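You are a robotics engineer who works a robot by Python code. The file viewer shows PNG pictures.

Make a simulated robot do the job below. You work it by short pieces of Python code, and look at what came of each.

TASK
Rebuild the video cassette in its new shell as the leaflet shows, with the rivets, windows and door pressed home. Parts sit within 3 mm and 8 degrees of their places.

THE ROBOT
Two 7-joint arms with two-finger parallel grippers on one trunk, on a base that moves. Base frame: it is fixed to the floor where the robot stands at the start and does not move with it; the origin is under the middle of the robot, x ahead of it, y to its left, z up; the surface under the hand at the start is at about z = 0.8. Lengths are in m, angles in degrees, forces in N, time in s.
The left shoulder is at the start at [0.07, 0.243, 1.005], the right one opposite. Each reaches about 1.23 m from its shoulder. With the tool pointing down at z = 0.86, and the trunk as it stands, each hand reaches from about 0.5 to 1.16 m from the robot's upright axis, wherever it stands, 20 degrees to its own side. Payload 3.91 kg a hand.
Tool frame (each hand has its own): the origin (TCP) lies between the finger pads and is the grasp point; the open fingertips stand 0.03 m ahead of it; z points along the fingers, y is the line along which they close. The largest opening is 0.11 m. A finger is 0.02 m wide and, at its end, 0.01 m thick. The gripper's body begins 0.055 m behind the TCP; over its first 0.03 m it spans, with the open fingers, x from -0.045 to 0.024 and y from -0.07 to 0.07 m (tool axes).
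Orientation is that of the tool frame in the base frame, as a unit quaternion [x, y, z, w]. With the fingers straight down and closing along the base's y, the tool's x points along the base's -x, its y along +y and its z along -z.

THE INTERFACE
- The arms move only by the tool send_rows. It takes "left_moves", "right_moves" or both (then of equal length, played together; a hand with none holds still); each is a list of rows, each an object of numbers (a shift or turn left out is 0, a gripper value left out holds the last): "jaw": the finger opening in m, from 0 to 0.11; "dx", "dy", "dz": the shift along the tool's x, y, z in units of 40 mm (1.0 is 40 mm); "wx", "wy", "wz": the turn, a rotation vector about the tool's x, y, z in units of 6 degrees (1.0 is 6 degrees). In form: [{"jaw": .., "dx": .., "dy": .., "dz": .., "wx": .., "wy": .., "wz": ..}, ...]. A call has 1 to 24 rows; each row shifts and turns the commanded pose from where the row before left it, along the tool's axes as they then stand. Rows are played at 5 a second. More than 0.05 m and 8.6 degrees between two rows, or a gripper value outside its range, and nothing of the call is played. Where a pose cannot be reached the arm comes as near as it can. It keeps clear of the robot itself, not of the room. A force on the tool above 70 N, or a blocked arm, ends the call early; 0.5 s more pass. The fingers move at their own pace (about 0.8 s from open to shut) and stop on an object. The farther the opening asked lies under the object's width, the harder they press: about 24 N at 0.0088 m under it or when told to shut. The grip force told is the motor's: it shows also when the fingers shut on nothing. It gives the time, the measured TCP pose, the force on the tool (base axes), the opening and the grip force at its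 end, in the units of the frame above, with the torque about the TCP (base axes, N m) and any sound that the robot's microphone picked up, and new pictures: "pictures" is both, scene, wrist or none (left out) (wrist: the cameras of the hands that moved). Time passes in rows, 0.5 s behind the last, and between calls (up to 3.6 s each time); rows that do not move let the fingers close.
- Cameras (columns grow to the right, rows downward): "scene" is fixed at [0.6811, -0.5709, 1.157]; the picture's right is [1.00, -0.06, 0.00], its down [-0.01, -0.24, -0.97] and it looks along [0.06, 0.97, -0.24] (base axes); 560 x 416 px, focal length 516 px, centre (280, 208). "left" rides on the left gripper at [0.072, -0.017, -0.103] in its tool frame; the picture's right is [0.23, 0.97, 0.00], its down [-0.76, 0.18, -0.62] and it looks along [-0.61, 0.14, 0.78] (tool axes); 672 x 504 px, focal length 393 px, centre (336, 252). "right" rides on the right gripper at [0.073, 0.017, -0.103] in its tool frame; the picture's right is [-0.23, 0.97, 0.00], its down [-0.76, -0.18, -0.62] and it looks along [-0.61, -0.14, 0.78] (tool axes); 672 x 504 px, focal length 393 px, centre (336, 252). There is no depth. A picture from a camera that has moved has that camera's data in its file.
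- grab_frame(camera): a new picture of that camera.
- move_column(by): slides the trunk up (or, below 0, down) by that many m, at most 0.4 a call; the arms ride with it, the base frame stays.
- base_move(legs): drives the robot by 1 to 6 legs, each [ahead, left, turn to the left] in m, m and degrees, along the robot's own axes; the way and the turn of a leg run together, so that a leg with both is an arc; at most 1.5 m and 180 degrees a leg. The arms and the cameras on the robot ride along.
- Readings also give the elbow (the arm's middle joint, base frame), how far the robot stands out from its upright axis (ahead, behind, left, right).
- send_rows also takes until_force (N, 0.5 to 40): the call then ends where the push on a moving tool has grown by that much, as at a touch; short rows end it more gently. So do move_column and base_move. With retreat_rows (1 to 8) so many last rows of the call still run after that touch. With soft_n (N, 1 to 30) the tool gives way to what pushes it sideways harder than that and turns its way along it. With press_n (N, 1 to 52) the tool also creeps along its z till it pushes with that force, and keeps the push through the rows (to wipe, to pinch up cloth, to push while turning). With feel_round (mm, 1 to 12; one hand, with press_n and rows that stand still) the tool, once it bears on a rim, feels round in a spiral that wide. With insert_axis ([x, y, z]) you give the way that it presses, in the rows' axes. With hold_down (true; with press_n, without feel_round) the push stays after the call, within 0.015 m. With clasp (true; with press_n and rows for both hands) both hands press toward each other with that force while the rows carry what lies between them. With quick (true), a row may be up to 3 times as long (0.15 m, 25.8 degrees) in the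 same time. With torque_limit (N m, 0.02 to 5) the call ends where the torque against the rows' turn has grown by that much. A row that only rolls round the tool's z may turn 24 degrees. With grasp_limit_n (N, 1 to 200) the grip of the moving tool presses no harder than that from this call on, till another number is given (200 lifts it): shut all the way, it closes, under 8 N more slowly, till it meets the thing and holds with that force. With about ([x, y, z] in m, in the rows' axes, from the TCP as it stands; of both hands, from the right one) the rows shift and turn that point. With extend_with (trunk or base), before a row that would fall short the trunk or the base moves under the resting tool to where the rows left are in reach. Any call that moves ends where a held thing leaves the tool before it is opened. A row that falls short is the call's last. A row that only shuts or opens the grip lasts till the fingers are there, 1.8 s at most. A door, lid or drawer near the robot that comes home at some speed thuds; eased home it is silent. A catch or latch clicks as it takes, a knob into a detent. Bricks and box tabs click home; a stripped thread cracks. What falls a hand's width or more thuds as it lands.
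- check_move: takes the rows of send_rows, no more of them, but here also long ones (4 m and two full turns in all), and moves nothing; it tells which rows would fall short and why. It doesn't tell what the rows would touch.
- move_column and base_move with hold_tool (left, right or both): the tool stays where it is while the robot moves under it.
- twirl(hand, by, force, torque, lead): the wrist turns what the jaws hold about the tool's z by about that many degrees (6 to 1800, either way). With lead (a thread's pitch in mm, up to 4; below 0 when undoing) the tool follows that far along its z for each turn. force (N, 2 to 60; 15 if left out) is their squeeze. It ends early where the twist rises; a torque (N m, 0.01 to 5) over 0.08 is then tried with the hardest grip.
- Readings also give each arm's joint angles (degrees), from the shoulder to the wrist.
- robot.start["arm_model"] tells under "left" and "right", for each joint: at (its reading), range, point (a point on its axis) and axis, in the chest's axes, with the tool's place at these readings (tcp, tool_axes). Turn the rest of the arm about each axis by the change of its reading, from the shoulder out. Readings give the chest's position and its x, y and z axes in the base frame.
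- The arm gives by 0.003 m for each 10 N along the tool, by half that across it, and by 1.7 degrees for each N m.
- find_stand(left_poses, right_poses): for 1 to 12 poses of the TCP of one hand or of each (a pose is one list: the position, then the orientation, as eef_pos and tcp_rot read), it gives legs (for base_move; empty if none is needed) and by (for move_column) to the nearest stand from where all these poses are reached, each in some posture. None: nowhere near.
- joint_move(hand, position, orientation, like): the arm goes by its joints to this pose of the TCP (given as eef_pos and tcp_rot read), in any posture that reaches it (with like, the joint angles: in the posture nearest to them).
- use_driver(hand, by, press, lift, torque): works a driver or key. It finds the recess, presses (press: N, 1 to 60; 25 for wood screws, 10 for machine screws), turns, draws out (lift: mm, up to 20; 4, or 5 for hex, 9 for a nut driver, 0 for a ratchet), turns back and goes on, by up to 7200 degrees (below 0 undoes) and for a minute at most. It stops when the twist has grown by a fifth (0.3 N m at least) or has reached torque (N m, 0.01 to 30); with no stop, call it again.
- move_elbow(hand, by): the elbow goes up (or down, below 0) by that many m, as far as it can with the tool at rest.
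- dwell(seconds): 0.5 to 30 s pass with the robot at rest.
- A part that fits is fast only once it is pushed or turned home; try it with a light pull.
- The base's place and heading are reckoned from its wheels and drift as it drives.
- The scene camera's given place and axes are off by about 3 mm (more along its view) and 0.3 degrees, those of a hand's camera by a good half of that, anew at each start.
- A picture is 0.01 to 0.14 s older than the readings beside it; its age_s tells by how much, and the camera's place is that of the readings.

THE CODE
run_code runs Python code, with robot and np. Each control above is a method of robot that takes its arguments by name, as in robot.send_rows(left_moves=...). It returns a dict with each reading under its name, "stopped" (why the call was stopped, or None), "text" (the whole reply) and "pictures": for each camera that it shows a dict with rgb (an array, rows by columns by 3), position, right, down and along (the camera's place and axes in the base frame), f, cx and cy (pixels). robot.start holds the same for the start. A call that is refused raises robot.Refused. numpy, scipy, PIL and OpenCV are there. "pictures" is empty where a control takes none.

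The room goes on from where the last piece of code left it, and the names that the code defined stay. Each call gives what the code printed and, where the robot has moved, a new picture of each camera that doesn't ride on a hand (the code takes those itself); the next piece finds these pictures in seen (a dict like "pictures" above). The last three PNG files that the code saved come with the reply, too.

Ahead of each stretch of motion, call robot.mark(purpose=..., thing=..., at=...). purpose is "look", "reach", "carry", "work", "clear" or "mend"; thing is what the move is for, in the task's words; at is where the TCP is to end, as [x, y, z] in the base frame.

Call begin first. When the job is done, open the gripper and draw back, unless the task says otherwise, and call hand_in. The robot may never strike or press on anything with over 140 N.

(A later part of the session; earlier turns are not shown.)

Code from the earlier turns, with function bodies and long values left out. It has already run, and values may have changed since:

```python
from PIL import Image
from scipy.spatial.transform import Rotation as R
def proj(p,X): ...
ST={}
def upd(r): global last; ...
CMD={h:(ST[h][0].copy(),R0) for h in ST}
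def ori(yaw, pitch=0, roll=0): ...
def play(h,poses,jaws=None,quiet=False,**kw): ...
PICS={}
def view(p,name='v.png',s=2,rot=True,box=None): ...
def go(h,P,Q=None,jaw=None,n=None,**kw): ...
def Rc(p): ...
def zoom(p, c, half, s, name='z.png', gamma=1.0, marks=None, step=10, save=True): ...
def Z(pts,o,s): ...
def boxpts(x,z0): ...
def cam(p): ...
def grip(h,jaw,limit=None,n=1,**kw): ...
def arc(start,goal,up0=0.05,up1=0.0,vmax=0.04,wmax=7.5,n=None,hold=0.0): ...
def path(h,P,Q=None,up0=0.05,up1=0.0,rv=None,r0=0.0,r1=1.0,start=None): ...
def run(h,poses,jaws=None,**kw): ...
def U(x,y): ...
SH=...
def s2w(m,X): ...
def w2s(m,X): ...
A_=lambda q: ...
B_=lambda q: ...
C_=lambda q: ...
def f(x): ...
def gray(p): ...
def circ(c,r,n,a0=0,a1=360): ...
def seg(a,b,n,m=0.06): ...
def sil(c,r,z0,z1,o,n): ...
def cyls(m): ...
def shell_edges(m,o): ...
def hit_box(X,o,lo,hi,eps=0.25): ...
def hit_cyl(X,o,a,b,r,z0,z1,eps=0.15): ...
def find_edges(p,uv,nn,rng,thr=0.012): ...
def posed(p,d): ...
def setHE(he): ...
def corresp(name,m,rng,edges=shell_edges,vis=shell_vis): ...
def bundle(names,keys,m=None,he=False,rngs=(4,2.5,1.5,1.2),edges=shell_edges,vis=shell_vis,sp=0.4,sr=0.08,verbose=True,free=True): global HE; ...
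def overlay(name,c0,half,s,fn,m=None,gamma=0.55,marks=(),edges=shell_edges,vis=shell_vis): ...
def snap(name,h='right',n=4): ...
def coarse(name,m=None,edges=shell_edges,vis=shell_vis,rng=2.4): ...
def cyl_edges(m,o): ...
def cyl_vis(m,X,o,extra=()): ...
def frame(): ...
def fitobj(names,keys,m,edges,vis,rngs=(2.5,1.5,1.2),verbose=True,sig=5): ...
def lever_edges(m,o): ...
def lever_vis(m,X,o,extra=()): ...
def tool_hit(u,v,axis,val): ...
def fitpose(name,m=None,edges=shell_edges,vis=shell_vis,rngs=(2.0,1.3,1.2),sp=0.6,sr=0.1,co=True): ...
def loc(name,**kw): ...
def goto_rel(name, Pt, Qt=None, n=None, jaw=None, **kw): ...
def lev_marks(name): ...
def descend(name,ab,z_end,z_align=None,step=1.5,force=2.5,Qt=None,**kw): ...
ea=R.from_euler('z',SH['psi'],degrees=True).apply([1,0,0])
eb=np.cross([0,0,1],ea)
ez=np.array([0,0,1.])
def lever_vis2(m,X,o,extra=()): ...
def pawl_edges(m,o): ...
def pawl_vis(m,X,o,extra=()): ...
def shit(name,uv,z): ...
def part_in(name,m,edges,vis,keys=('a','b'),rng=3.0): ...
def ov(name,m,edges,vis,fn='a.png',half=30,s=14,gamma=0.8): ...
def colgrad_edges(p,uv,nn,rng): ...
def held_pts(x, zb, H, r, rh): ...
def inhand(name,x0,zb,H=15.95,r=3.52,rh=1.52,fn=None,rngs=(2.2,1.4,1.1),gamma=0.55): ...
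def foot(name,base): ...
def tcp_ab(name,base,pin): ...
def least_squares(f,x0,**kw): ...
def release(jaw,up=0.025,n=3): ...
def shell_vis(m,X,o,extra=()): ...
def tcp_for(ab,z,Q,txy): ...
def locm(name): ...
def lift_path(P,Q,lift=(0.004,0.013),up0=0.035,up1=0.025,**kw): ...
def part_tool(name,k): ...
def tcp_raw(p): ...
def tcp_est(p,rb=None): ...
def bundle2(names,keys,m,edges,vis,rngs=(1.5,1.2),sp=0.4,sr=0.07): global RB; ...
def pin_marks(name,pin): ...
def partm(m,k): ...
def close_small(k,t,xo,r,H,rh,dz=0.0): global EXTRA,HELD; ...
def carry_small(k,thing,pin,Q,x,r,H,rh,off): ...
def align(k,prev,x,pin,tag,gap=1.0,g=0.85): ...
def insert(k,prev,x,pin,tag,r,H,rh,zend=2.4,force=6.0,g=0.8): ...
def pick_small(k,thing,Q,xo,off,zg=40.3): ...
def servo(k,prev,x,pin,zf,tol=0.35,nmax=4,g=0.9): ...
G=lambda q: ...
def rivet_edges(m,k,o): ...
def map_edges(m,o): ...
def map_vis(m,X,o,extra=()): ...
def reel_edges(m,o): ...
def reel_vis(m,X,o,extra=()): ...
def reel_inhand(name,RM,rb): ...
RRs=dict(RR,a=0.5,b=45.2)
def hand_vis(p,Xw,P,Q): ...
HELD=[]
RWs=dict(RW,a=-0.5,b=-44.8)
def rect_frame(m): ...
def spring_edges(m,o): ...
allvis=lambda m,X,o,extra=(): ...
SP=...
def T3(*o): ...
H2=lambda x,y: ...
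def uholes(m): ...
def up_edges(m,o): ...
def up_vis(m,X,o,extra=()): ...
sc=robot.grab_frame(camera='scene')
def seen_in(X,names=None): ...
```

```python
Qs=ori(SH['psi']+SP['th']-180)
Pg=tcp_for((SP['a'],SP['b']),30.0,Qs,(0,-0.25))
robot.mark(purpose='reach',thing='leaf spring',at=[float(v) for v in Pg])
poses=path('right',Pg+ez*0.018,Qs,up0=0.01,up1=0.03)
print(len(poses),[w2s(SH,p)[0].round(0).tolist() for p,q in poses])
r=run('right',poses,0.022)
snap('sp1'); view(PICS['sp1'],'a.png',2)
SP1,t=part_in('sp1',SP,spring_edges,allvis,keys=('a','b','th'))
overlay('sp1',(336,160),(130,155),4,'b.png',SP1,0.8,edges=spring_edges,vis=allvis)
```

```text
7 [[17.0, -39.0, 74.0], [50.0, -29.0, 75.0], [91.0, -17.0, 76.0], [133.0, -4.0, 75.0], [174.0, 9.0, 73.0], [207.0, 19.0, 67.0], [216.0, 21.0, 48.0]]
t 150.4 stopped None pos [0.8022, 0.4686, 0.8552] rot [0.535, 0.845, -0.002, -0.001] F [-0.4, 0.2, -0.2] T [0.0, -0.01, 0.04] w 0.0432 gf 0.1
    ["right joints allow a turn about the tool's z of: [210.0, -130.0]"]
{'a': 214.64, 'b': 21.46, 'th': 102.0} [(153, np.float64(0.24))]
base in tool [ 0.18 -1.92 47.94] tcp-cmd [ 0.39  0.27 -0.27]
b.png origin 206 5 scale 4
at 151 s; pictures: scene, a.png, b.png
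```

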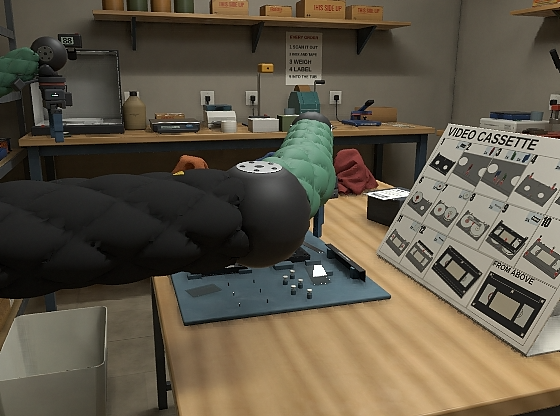

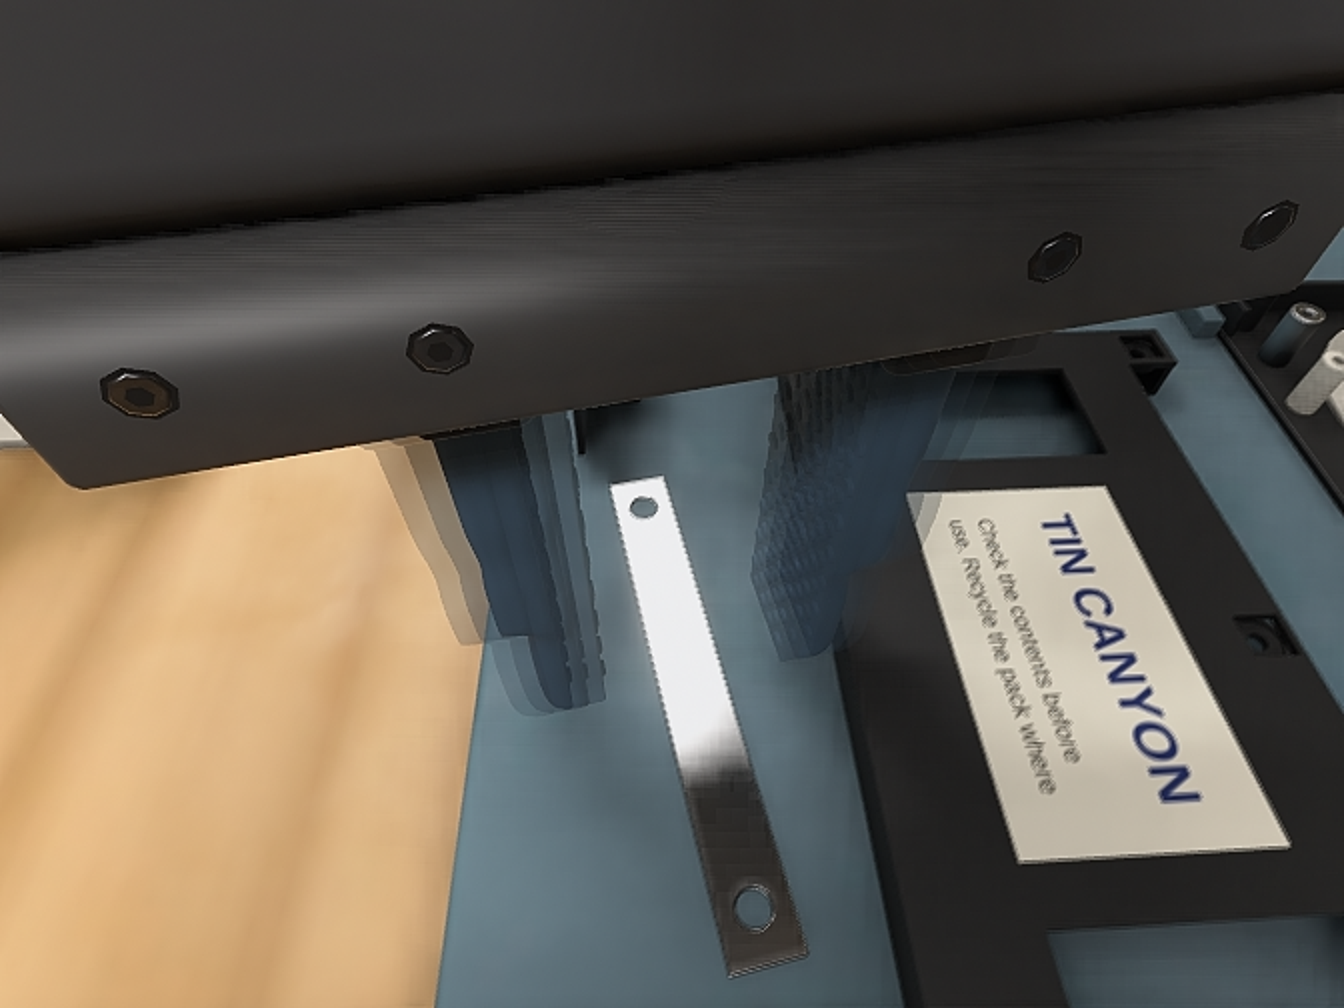

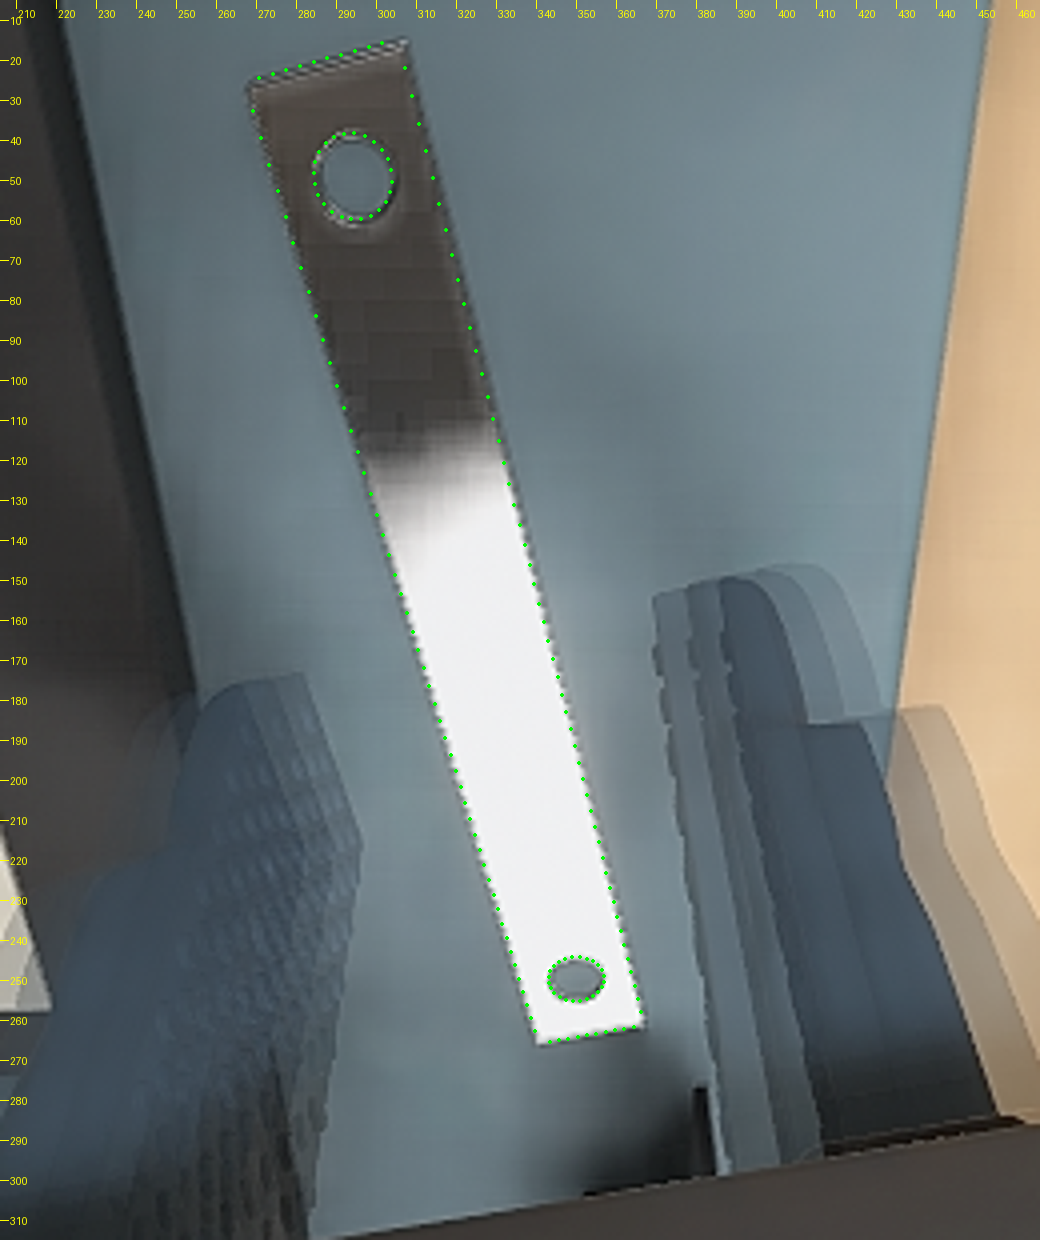

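```python
snap('sp1'); print(last['right_grip_width'])
SP1,t=part_in('sp1',SP,spring_edges,allvis,keys=('a','b','th'))
SPx=dict(SP1); fitobj(['sp1'],['a','b','th','H','W','rh','L'],SPx,spring_edges,allvis,rngs=(1.3,1.2))
view(PICS['sp1'],'a.png',2)
zoom(PICS['sp1'],(292,45),36,14,'b.png',0.7)
print('door end',shit('sp1',(381,277),0),shit('sp1',(381,277),20))
```

```text
0.0432
{'a': 214.77, 'b': 21.11, 'th': 101.95} [(167, np.float64(0.17))]
base in tool [-0.19 -1.86 47.94] tcp-cmd [ 0.39  0.27 -0.27]
{'a': 214.75, 'b': 21.33, 'th': 101.97, 'H': 1.07, 'W': 13.4, 'rh': 3.33, 'L': 107.65} [(167, np.float64(0.12))]
b.png origin 256 9 scale 14
door end [239.7643 -41.1758   0.    ] [237.2727 -23.0141  20.    ]
at 151 s; pictures: a.png, b.png
```

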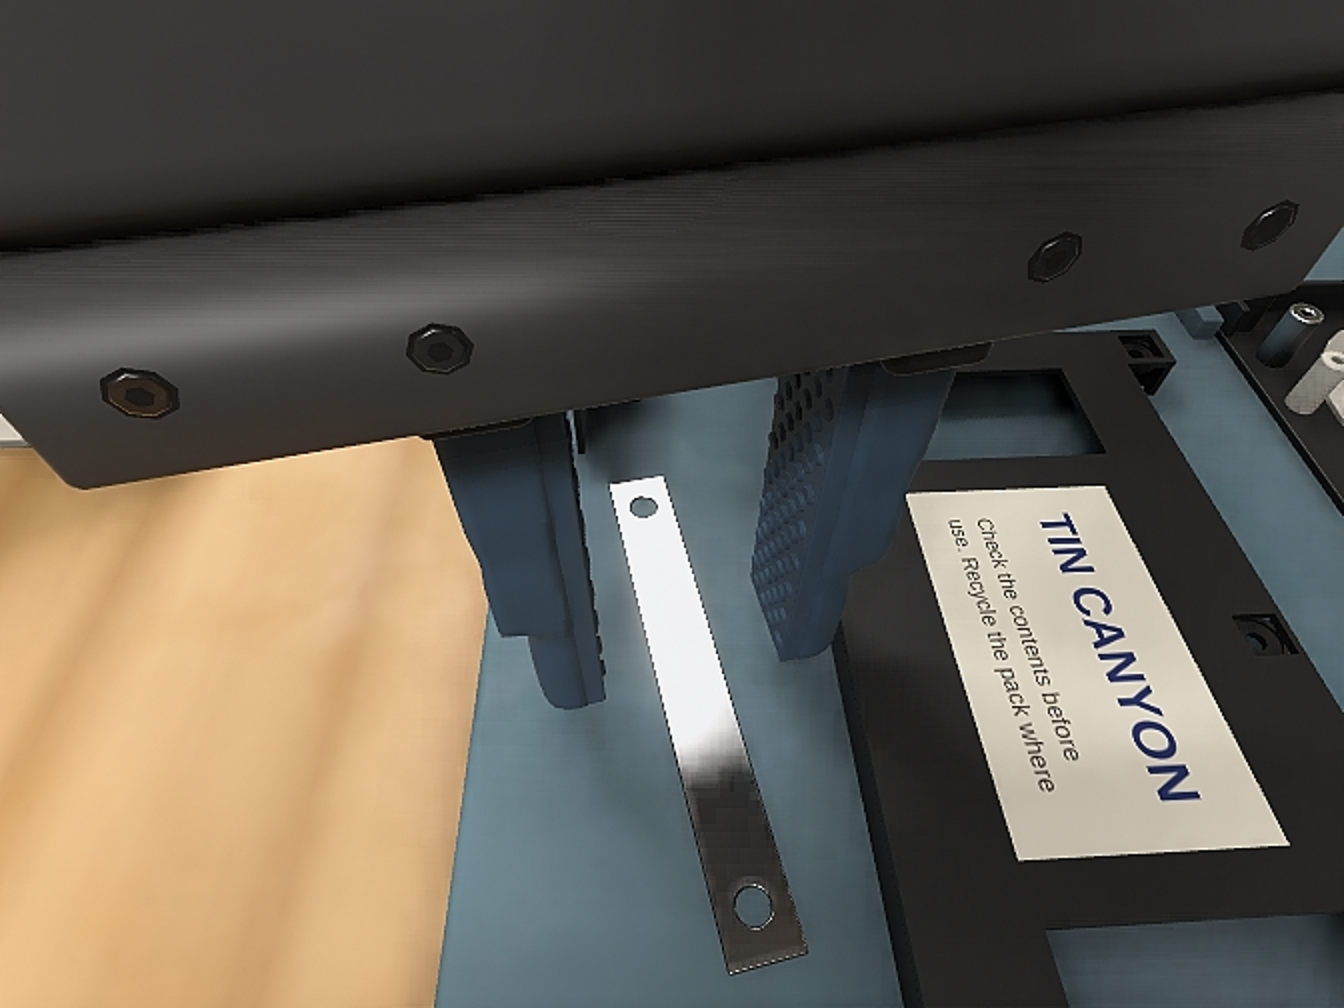

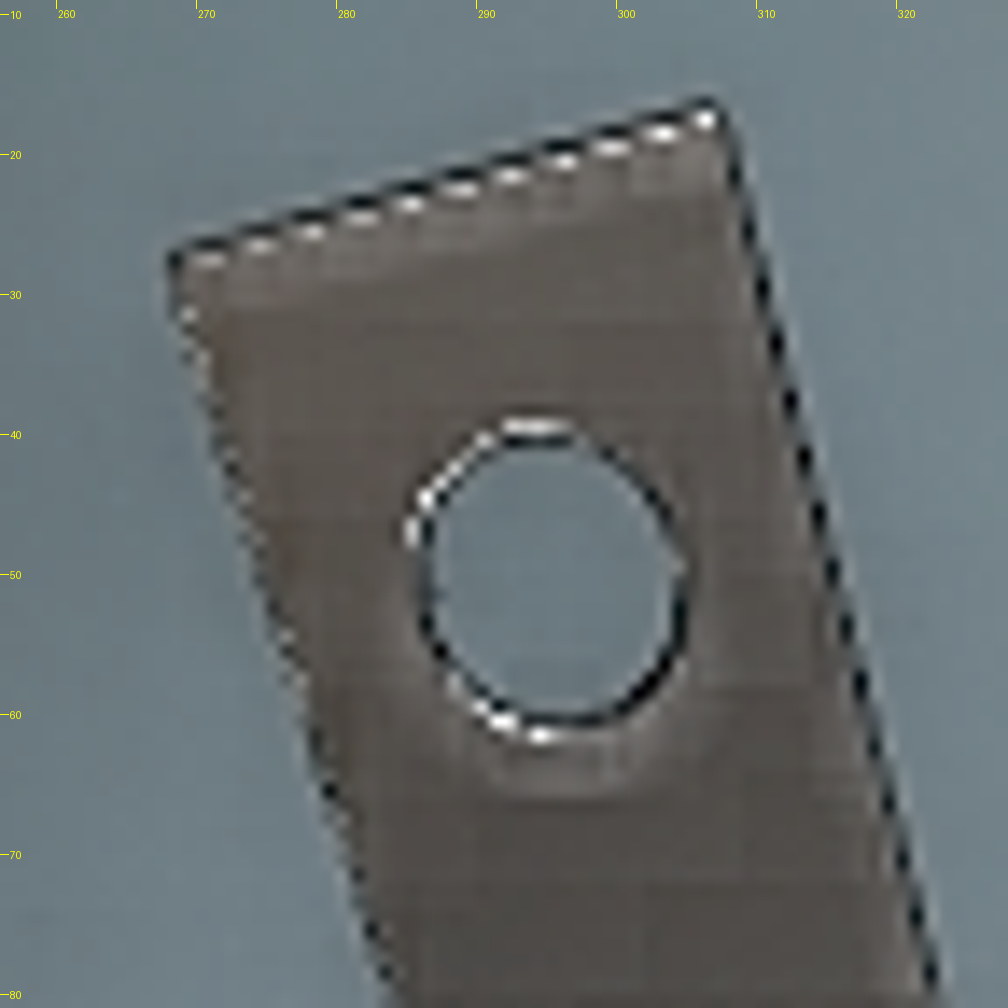

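```python
SP.update({k:SPx[k] for k in ['a','b','th','H','W','rh','L']})
Qs=ori(SH['psi']+SP['th']-180)
ab=w2s(SH,tcp_for((SP['a'],SP['b']),30,Qs,(0,-0.25)))[0][:2]
p=PICS['sp1']; P,Q=p['pose']; Pc,Qc=p['cmd']; off=Pc-P; Qn=(Qs*Q.inv())*Qc
print('tilt',(Qs.inv()*Q).as_rotvec(degrees=True))
zs=[43,38,34,32.5,31.5,30.7,30,29.3,28.6,27.9]
poses=[(s2w(SH,[ab[0],ab[1],z])[0]+off,Qn) for z in zs]
r=play('right',poses,[0.021]*len(poses),until_force=2.0)
snap('sp2'); view(PICS['sp2'],'a.png',2)
SP2,t=part_in('sp2',SP,spring_edges,allvis,keys=('a','b','th'))
print(w2s(SH,ST['right'][0]))
```

```text
tilt [0.3151 0.1168 0.4155]
t 153.0 stopped stopped in row 8 (right hand): the force on the tool changed by as much as was asked; the commanded pose now lies on the row's line, as far along as the tool got pos [0.8, 0.47, 0.838] rot [0.532, 0.847, -0.001, 0.002] F [-0.1, 0.2, 1.8] T [0.01, 0.02, 0.0] w 0.0215 gf 0.2
    ["right joints allow a turn about the tool's z of: [210.0, -130.0]", "stopped in row 8 (right hand): the force on the tool changed by as much as was asked; the commanded pose now lies on the row's line, as far along as the tool got"]
{'a': 214.69, 'b': 22.13, 'th': 101.94} [(120, np.float64(0.19))]
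base in tool [-0.55 -0.7  30.91] tcp-cmd [ 0.59 -0.31  0.3 ]
[[214.7782  23.3214  30.4044]]
at 153 s; pictures: scene, a.png
```

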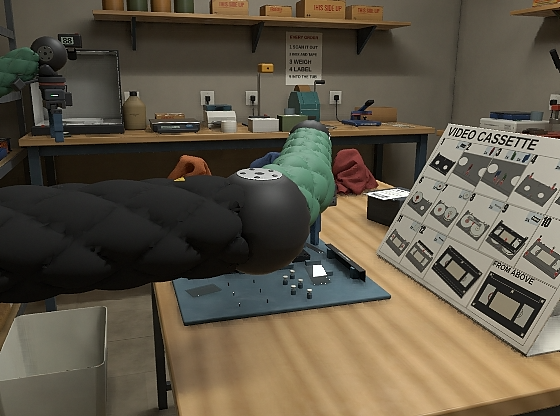

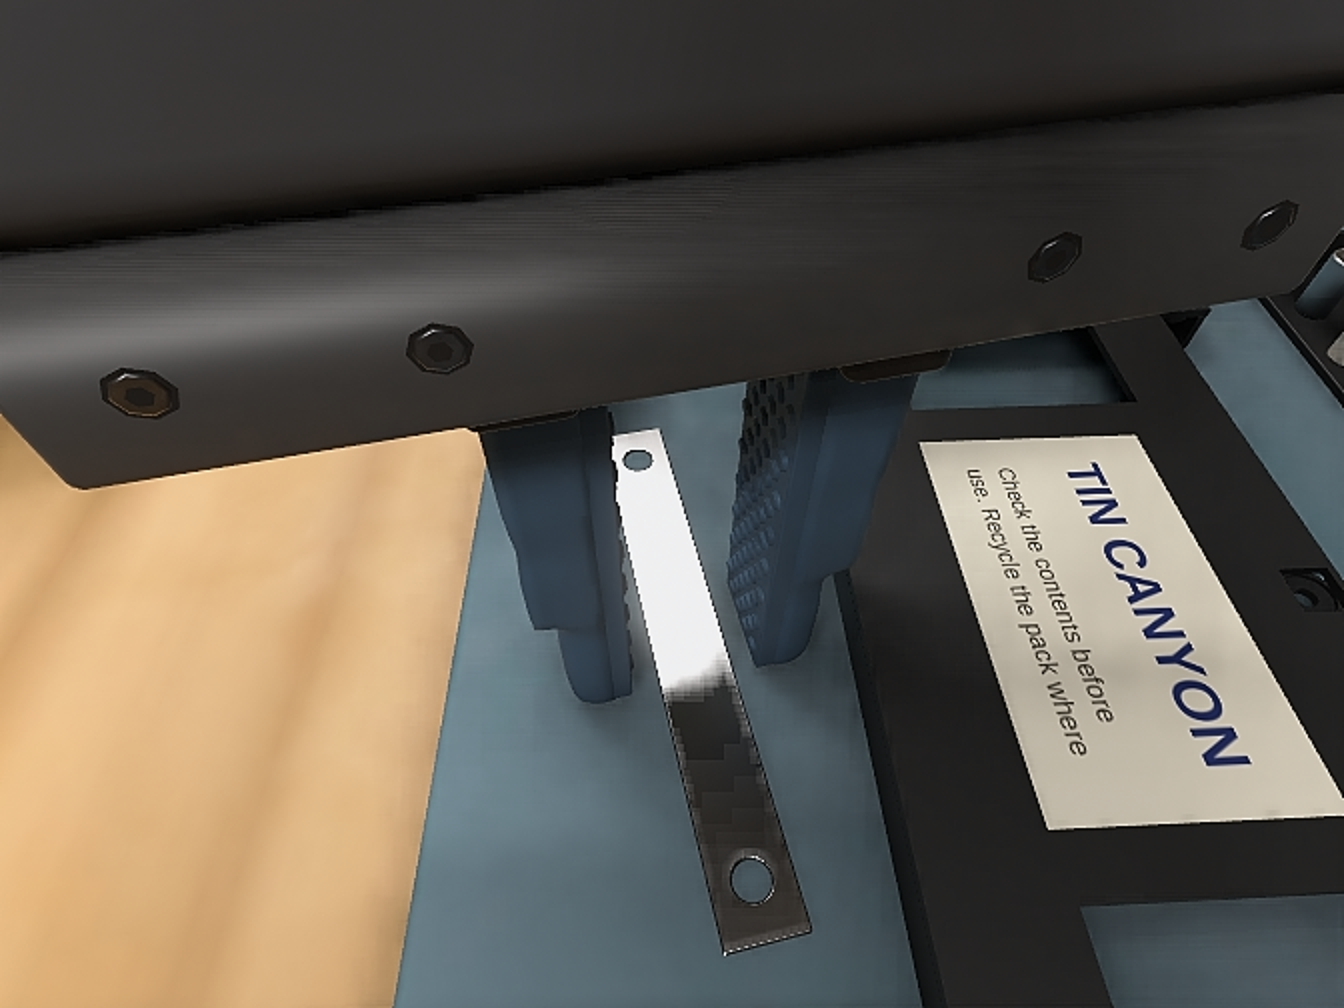

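```python
r=play('right',[CMD['right']]*2,[0.0,0.0],grasp_limit_n=12,press_n=2.5)
print(r['text'][-700:])
snap('sp3'); view(PICS['sp3'],'a.png',2)
SP3,t=part_in('sp3',SP,spring_edges,allvis,keys=('a','b','th'))
print(w2s(SH,ST['right'][0]))
```

```text
t 154.4 stopped None pos [0.8003, 0.4695, 0.838] rot [0.531, 0.847, -0.001, 0.001] F [-2.0, -1.0, 2.2] T [0.01, 0.02, 0.01] w 0.013 gf 10.4
    ["right joints allow a turn about the tool's z of: [210.0, -130.0]"]
-0.2747, 0.7378, 0.9952]
right_eef_pos: [0.8003, 0.4695, 0.838]
right_tcp_rot: [0.531, 0.847, -0.001, 0.001]
right_ft_force: [-2.0, -1.0, 2.2]
right_mean force: [0.47, -0.49, 3.25]
right_wrist_torque: [0.01, 0.02, 0.01]
right_grip_width: 0.013
right_gripper_force: 10.4
right_joint angles: [89.2, 10.9, -85.1, 67.2, -92.8, 93.7, -34.8]
right_elbow: [0.6821, -0.0251, 1.0046]
right joints allow a turn about the tool's z of: [210.0, -130.0]
trunk travel left (down, up): [-0.452, 0.488]
robot x, y, heading: [-0.0032, 0.0043, 24.8]
stands out: [0.982, 0.27, 0.862, 0.39]
chest position: [0.0062, 0.0072, 1.0064]
chest axes: [[0.9078, 0.4194, -0.0081], [-0.4194, 0.9078, -0.005], [0.0053, 0.0079, 1.0]]
{'a': 215.9, 'b': 21.01, 'th': 101.85} [(73, np.float64(0.21))]
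base in tool [-1.46 -0.09 30.68] tcp-cmd [ 0.81 -0.08  0.08]
[[214.9522  22.7649  30.4044]]
at 154 s; pictures: scene, a.png
```

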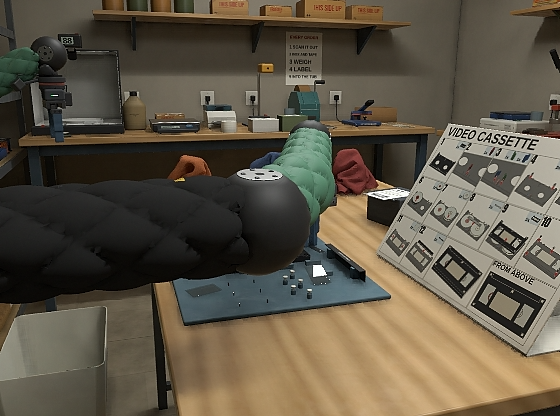

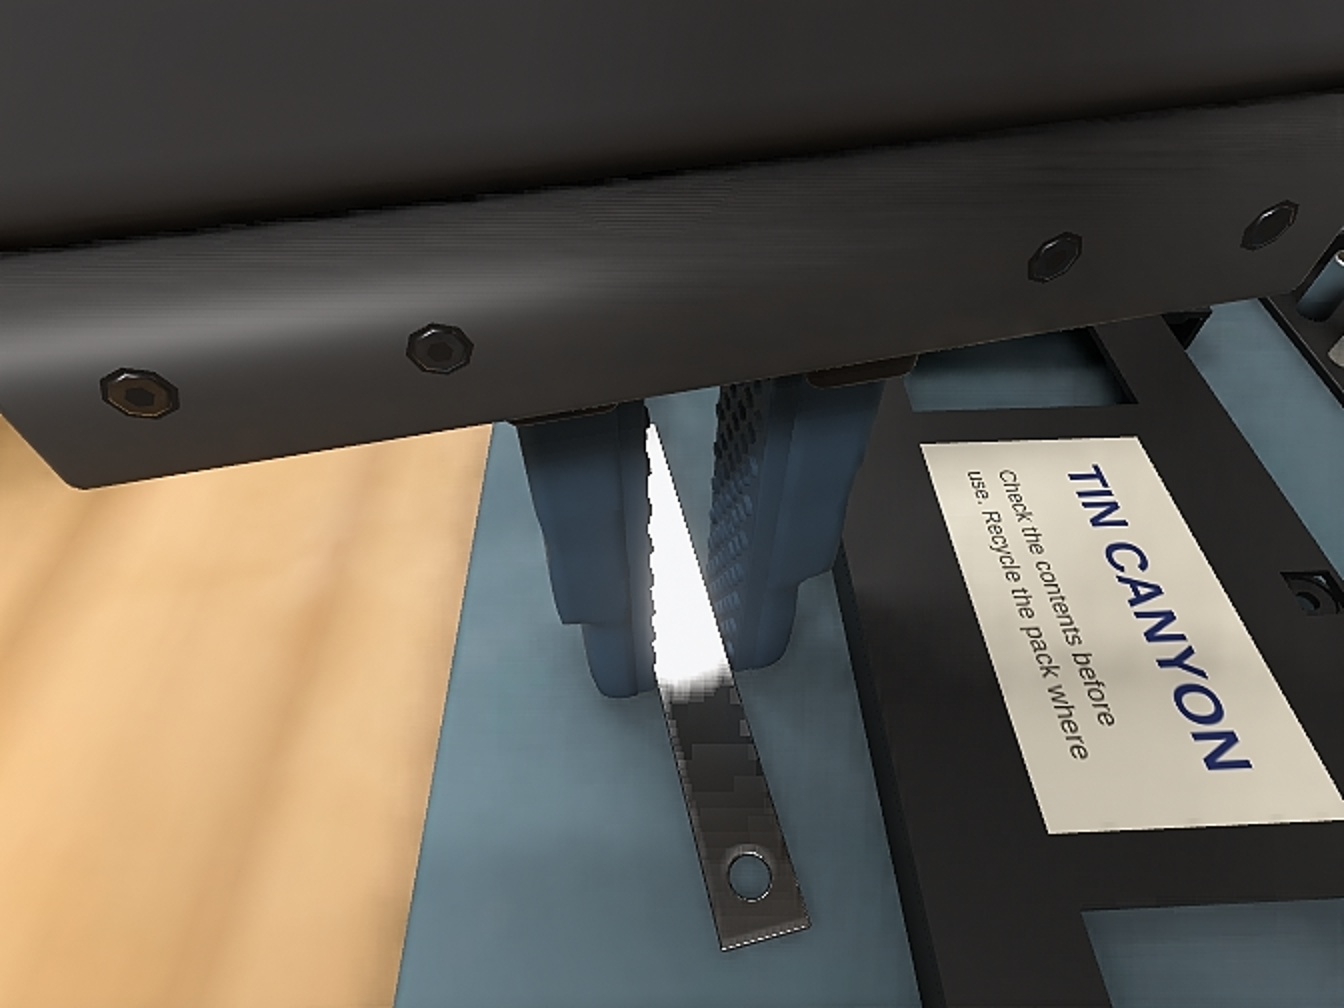

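```python
HELD[:]=[((-57,-8,27.5),(54,8,31.5))]
Qt=ori(SH['psi']-90.6); Pt=tcp_for((-0.45,0.4),19.4+30.3,Qt,(-1.2,-0.15))
robot.mark(purpose='carry',thing='leaf spring',at=[float(v) for v in Pt])
poses=lift_path(Pt+ez*0.008,Qt,lift=(0.003,0.010),up0=0.03,up1=0.012)
print(len(poses),[w2s(SH,p)[0].round(0).tolist() for p,q in poses])
r=run('right',poses)
snap('sp4'); view(PICS['sp4'],'a.png',2); fitpose('sp4')
```

```text
9 [[215.0, 23.0, 33.0], [215.0, 23.0, 40.0], [206.0, 22.0, 59.0], [173.0, 19.0, 66.0], [133.0, 15.0, 68.0], [91.0, 11.0, 69.0], [51.0, 7.0, 68.0], [18.0, 3.0, 66.0], [-0.0, 2.0, 58.0]]
t 156.7 stopped None pos [0.5965, 0.3985, 0.8634] rot [0.622, 0.783, 0.003, 0.002] F [-0.1, -0.2, 0.4] T [0.0, 0.01, 0.0] w 0.013 gf 10.0
    ["right joints allow a turn about the tool's z of: [170.0, -170.0]"]
Traceback (most recent call last):
  File "code114", line 8, in <module>
    snap('sp4'); view(PICS['sp4'],'a.png',2); fitpose('sp4')
                                              ~~~~~~~^^^^^^^
  File "code33", line 4, in fitpose
    if co: p['d']=np.zeros(6); coarse(name,m,edges,vis,1.8)
                               ~~~~~~^^^^^^^^^^^^^^^^^^^^^^
  File "code30", line 4, in coarse
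    X,T=edges(m,o); Xw=s2w(m,X); v=vis(m,X,o,p.get('extra',()))&hand_vis(p,Xw,P,Q); Xw=Xw[v]
                                   ~~~^^^^^^^^^^^^^^^^^^^^^^^^^
  File "code29", line 61, in shell_vis
    h|=hit_box(X,o,ex[1],ex[2],0) if ex[0]=='box' else hit_cyl(X,o,*ex[1:],0)
                                                       ~~~~~~~^^^^^^^^^^^^^^^
TypeError: hit_cyl() missing 3 required positional arguments: 'r', 'z0', and 'z1'
at 157 s; pictures: scene, a.png
```

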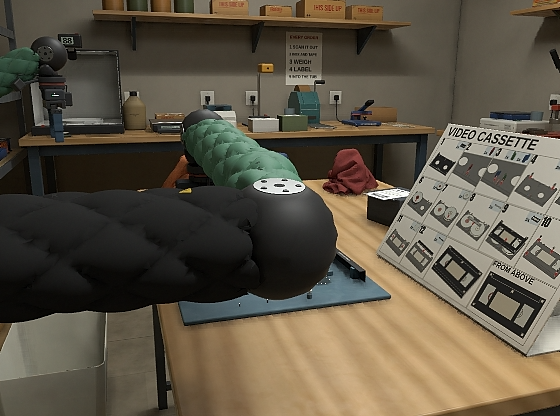

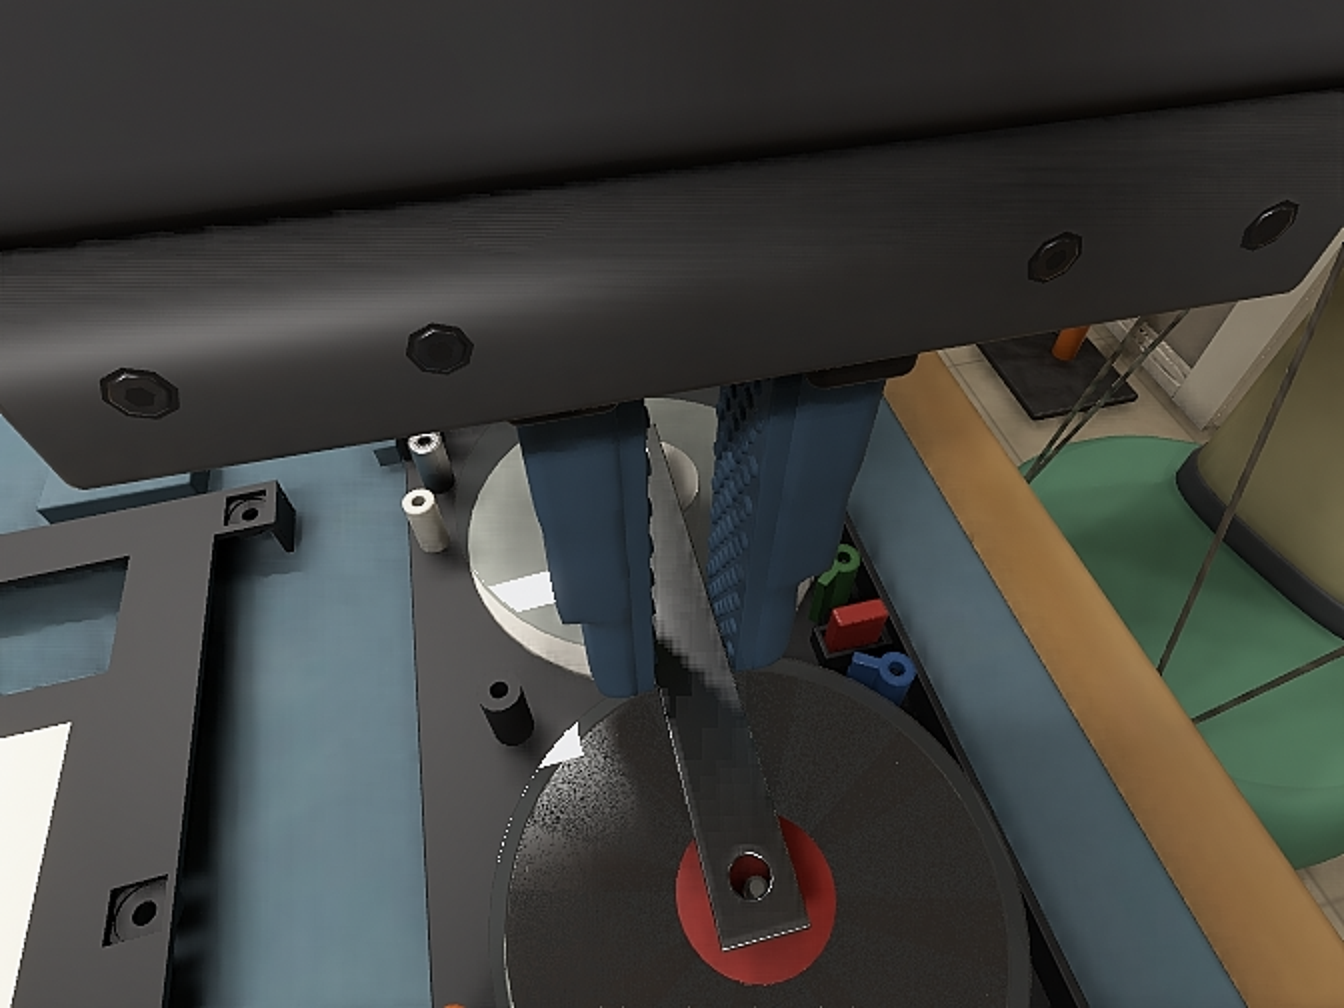

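```python
def svis(m,X,o,extra=()): return shell_vis(m,X,o,[e for e in extra if e[0]!='absent'])
fitpose('sp4',vis=svis)
p=PICS['sp4']; P,Q=p['pose']
# spring in hand
c=w2s(SH,P+Q.apply(np.array([-1.3,-0.1,30.6])/1000))[0]; yaw=(ori(SH['psi']).inv()*Q).as_rotvec(degrees=True)
S4=dict(SP); S4.update(a=c[0],b=c[1],zb=c[2],th=(-yaw[2])+180 if False else np.degrees(np.arctan2(*(R.from_euler('z',-SH['psi'],degrees=True)*Q).apply([1,0,0])[[1,0]])))
p['held']=[]; fitobj(['sp4'],['a','b','th'],S4,spring_edges,allvis,rngs=(2,1.3,1.2)); 
ex,ey,cc=rect_frame(S4); print('holes',(cc+ex*45).round(2),(cc-ex*45).round(2),'zb',S4['zb'])
def hub_edges(m,o): 
    E=[circ((m['a'],m['b'],m['zb']),m['r'],48)]
    return np.vstack([e[0] for e in E]),np.vstack([e[1] for e in E])
p['held']=list(HELD)
print(RRs,RWs)
overlay('sp4',(294,55),50,10,'b.png',S4,0.7,edges=spring_edges,vis=allvis,marks=[(proj(cam(p),s2w(SH,circ((0,45.25,19.4),13,40)[0])),(255,255,0)),(proj(cam(p),s2w(SH,circ((0,45.25,22),2,12)[0])),(255,255,0))])
overlay('sp4',(336,170),(200,165),3,'a.png',SH,0.6,vis=svis)
```

```text
sp4 n 78 med 0.13 d [ 1.51 -1.31  0.55 -0.02  0.01 -0.06] | tcp(shell) [ 1.23  0.5  55.98] rot [-0.37 -0.17 90.79] | tcp-cmd [ 1.73 -0.71 -1.72]
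{'a': 1.32, 'b': -0.83, 'th': 89.48} [(76, np.float64(0.19))]
holes [ 1.73 44.17 26.45] [  0.91 -45.83  26.45] zb 25.380661100913244
{'cx': np.float64(596.7339549296909), 'cy': np.float64(396.8119219890731), 'psi': np.float64(13.604834191033348), 'z0': np.float64(807.595564247753), 'a': np.float64(0.024621750471772248), 'b': np.float64(45.25084038615724), 'zb': 0, 'zh': np.float64(19.48489250083244), 'rhub': np.float64(12.921433692192803), 'zt': np.float64(18.340779634498997), 'Rt': np.float64(43.18930803394071), 'zf': np.float64(5.557738798496131), 'Rf': np.float64(43.05172205312796), 'zp': np.float64(16.907525900613365), 'Rp_': np.float64(40.81461248872257), 'full': True} {'cx': np.float64(596.7339549296909), 'cy': np.float64(396.8119219890731), 'psi': np.float64(13.604834191033348), 'z0': np.float64(807.595564247753), 'a': np.float64(-0.9028807003536671), 'b': np.float64(-44.421980679664934), 'zb': 0, 'zh': np.float64(19.47168144246927), 'rhub': 12.95, 'zt': np.float64(18.684824752274448), 'Rt': 43.15, 'zf': np.float64(4.270043359555414), 'Rf': 43.05, 'zp': 3.5, 'Rp_': 13.0, 'full': False}
b.png origin 244 5 scale 10
a.png origin 136 5 scale 3
at 157 s; pictures: b.png, a.png
```

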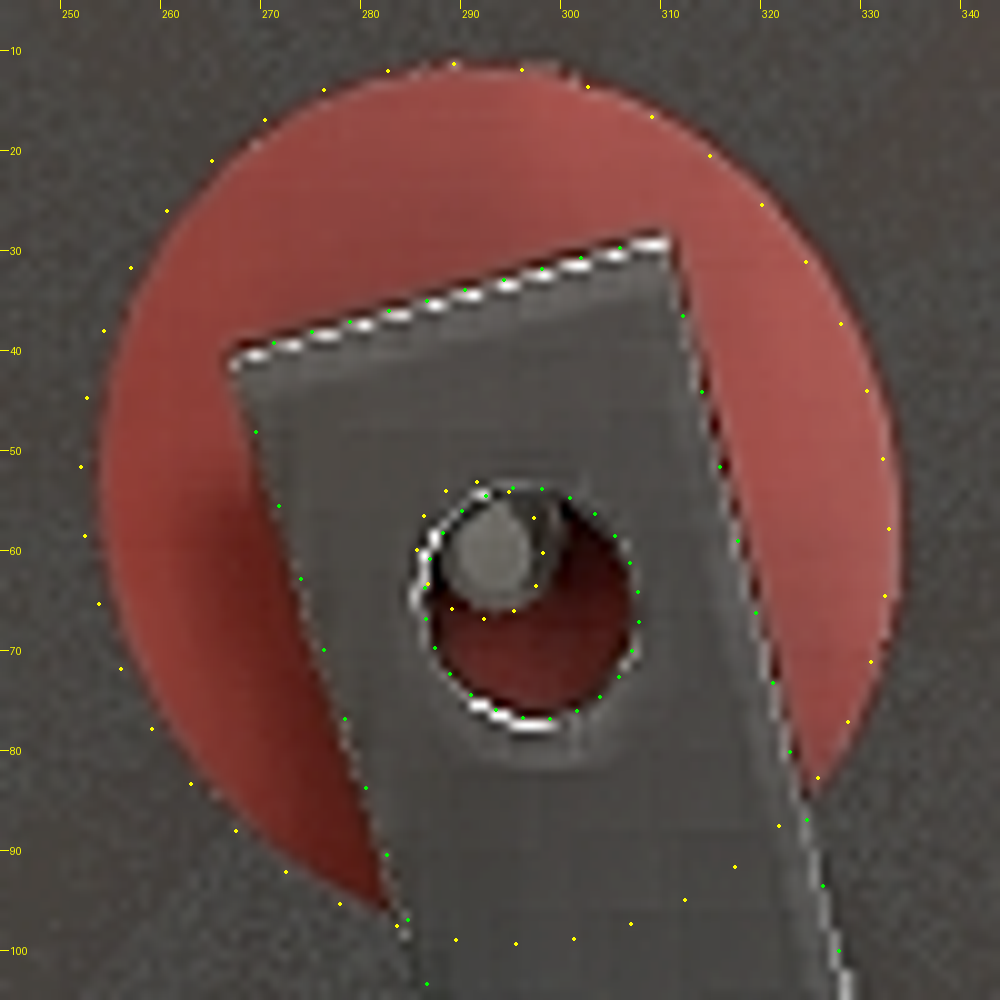

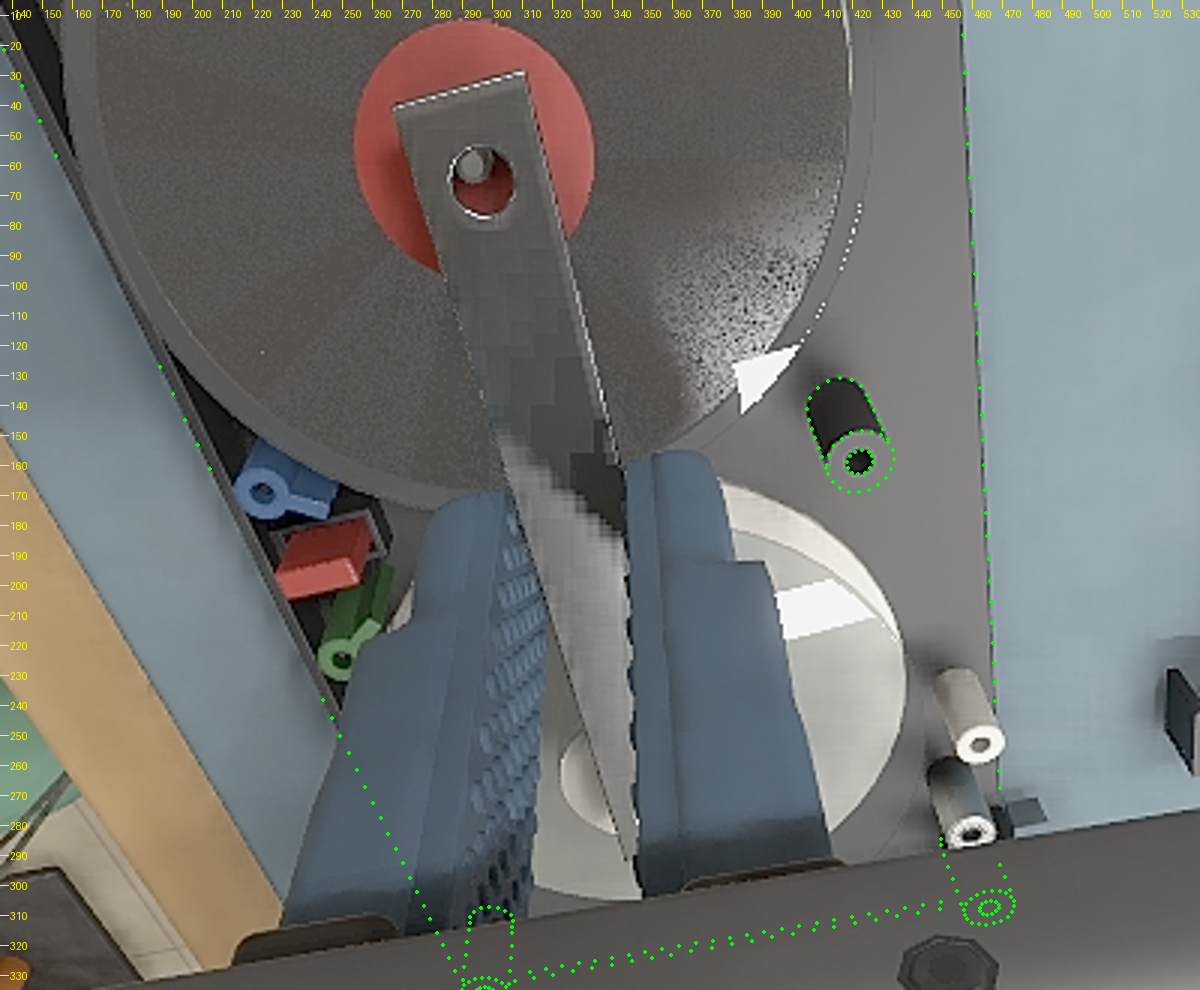

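```python
def spring_state(name):
    fitpose(name,vis=svis); p=PICS[name]; P,Q=p['pose']
    c=w2s(SH,P+Q.apply(np.array([-1.3,-0.1,30.6])/1000))[0]
    S=dict(SP); S.update(a=c[0],b=c[1],zb=c[2],th=np.degrees(np.arctan2(*(R.from_euler('z',-SH['psi'],degrees=True)*Q).apply([1,0,0])[[1,0]])))
    h=p['held']; p['held']=[]; fitobj([name],['a','b','th'],S,spring_edges,allvis,rngs=(2,1.3,1.2)); p['held']=h
    ex,ey,cc=rect_frame(S); print('holes',(cc+ex*45).round(2),(cc-ex*45).round(2),'zb',round(S['zb'],2))
    Hh=dict(SH); Hh.update(a=0.2,b=45.25,zb=19.45,r=12.92); fitobj([name],['a','b'],Hh,hub_edges,allvis,rngs=(2.5,1.5,1.2))
    return S,Hh
S4,Hh=spring_state('sp4')
P,Q=PICS['sp4']['pose']
goto_rel('sp4',P+ea*-0.0014+eb*0.00125-ez*0.0024,n=2)
snap('sp5'); S5,Hh=spring_state('sp5')
overlay('sp5',(294,55),50,10,'b.png',S5,0.7,edges=spring_edges,vis=allvis)
zoom(PICS['sp5'],(335,275),30,14,'c.png',0.8)
```

```text
sp4 n 78 med 0.13 d [ 1.51 -1.31  0.55 -0.02  0.01 -0.06] | tcp(shell) [ 1.23  0.5  55.98] rot [-0.37 -0.17 90.79] | tcp-cmd [ 1.73 -0.71 -1.72]
{'a': 1.32, 'b': -0.83, 'th': 89.48} [(76, np.float64(0.19))]
holes [ 1.73 44.17 26.45] [  0.91 -45.83  26.45] zb 25.38
{'a': 0.49, 'b': 45.14} [(36, np.float64(0.14))]
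t 157.4 stopped None pos [0.5946, 0.3999, 0.8607] rot [0.622, 0.783, 0.003, 0.002] F [0.5, 0.1, 0.0] T [0.01, 0.0, 0.0] w 0.013 gf 10.5
    ["right joints allow a turn about the tool's z of: [170.0, -170.0]"]
sp5 n 77 med 0.13 d [ 0.77 -1.18 -0.23 -0.03  0.04 -0.07] | tcp(shell) [-0.54  2.28 53.01] rot [-0.32 -0.2  90.73] | tcp-cmd [ 1.25 -0.28 -2.29]
{'a': -0.46, 'b': 0.94, 'th': 89.5} [(74, np.float64(0.27))]
holes [-0.07 45.94 23.48] [ -0.86 -44.06  23.48] zb 22.41
{'a': 0.44, 'b': 45.2} [(30, np.float64(0.14))]
b.png origin 244 5 scale 10
c.png origin 305 245 scale 14
at 157 s; pictures: scene, b.png, c.png
```

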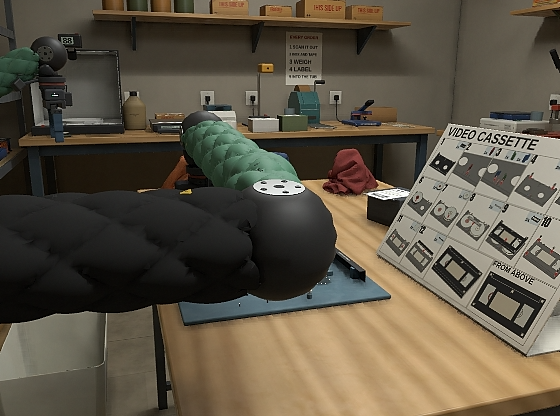

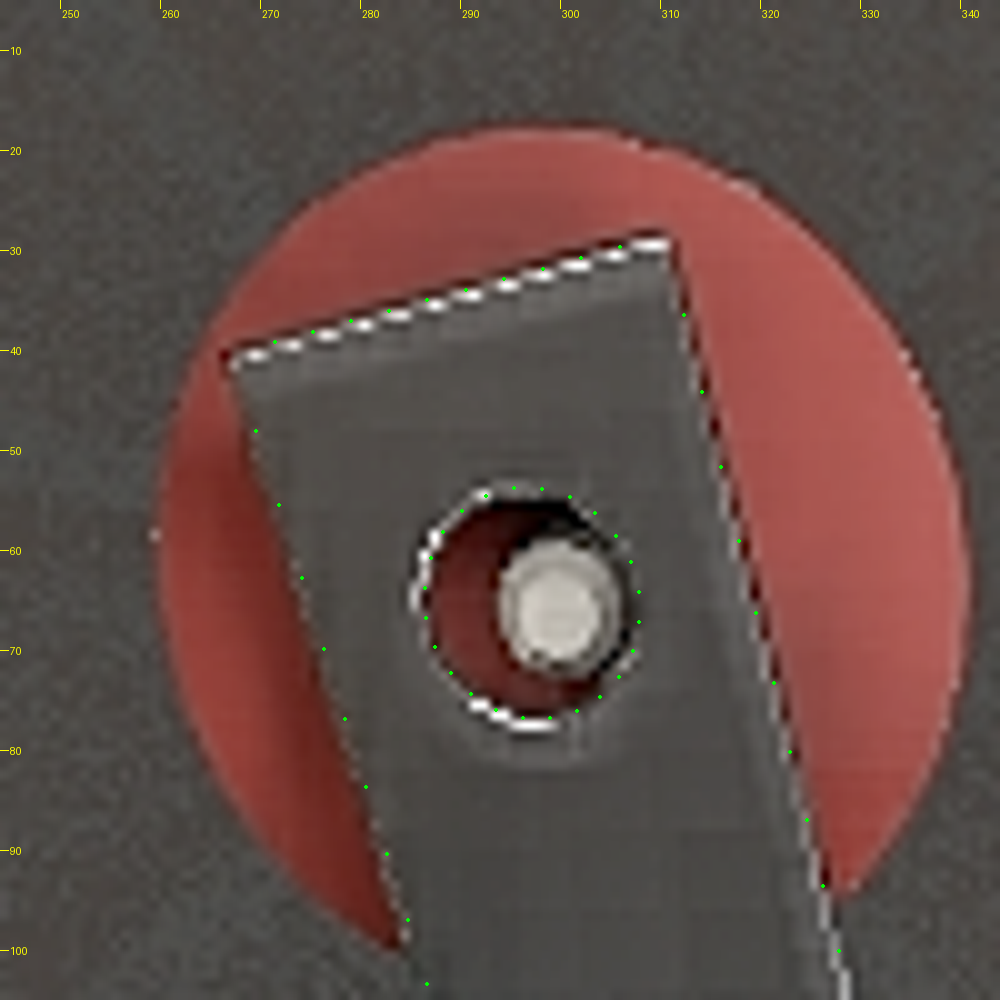

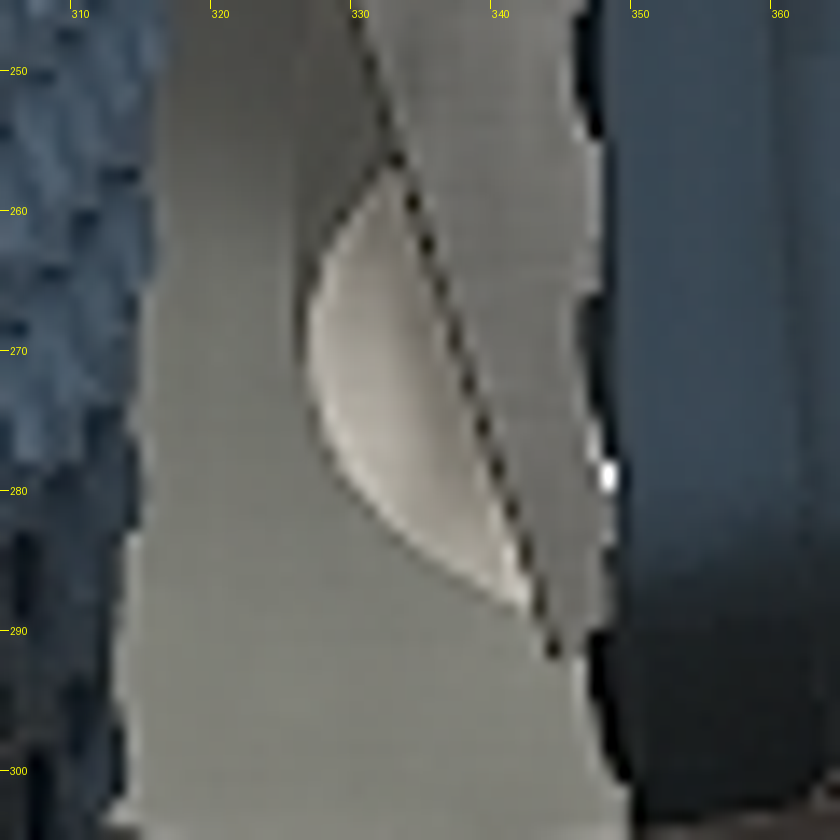

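```python
P,Q=PICS['sp5']['pose']; ab=w2s(SH,P)[0][:2]+[0.4,-0.5]
r=descend('sp5',ab,49.9,z_align=52.3,step=1.0,force=1.5)
snap('sp6'); S6,Hh=spring_state('sp6')
overlay('sp6',(294,55),50,10,'b.png',S6,0.7,edges=spring_edges,vis=allvis); view(PICS['sp6'],'a.png',2)
```

```text
t 158.7 stopped None pos [0.5945, 0.398, 0.858] rot [0.622, 0.783, 0.003, 0.002] F [0.9, -0.5, 0.8] T [-0.01, 0.02, 0.01] w 0.013 gf 10.3
    ["right joints allow a turn about the tool's z of: [170.0, -170.0]"]
sp6 n 77 med 0.15 d [ 1.38  0.03 -0.53 -0.01  0.04 -0.05] | tcp(shell) [-0.17  1.41 50.16] rot [-0.3  -0.12 90.73] | tcp-cmd [ 1.31 -0.64 -2.03]
{'a': -0.12, 'b': 0.08, 'th': 89.47} [(68, np.float64(0.19))]
holes [ 0.29 45.08 20.62] [ -0.54 -44.91  20.62] zb 19.56
{'a': 0.47, 'b': 45.14} [(36, np.float64(0.15))]
b.png origin 244 5 scale 10
at 159 s; pictures: scene, b.png, a.png
```

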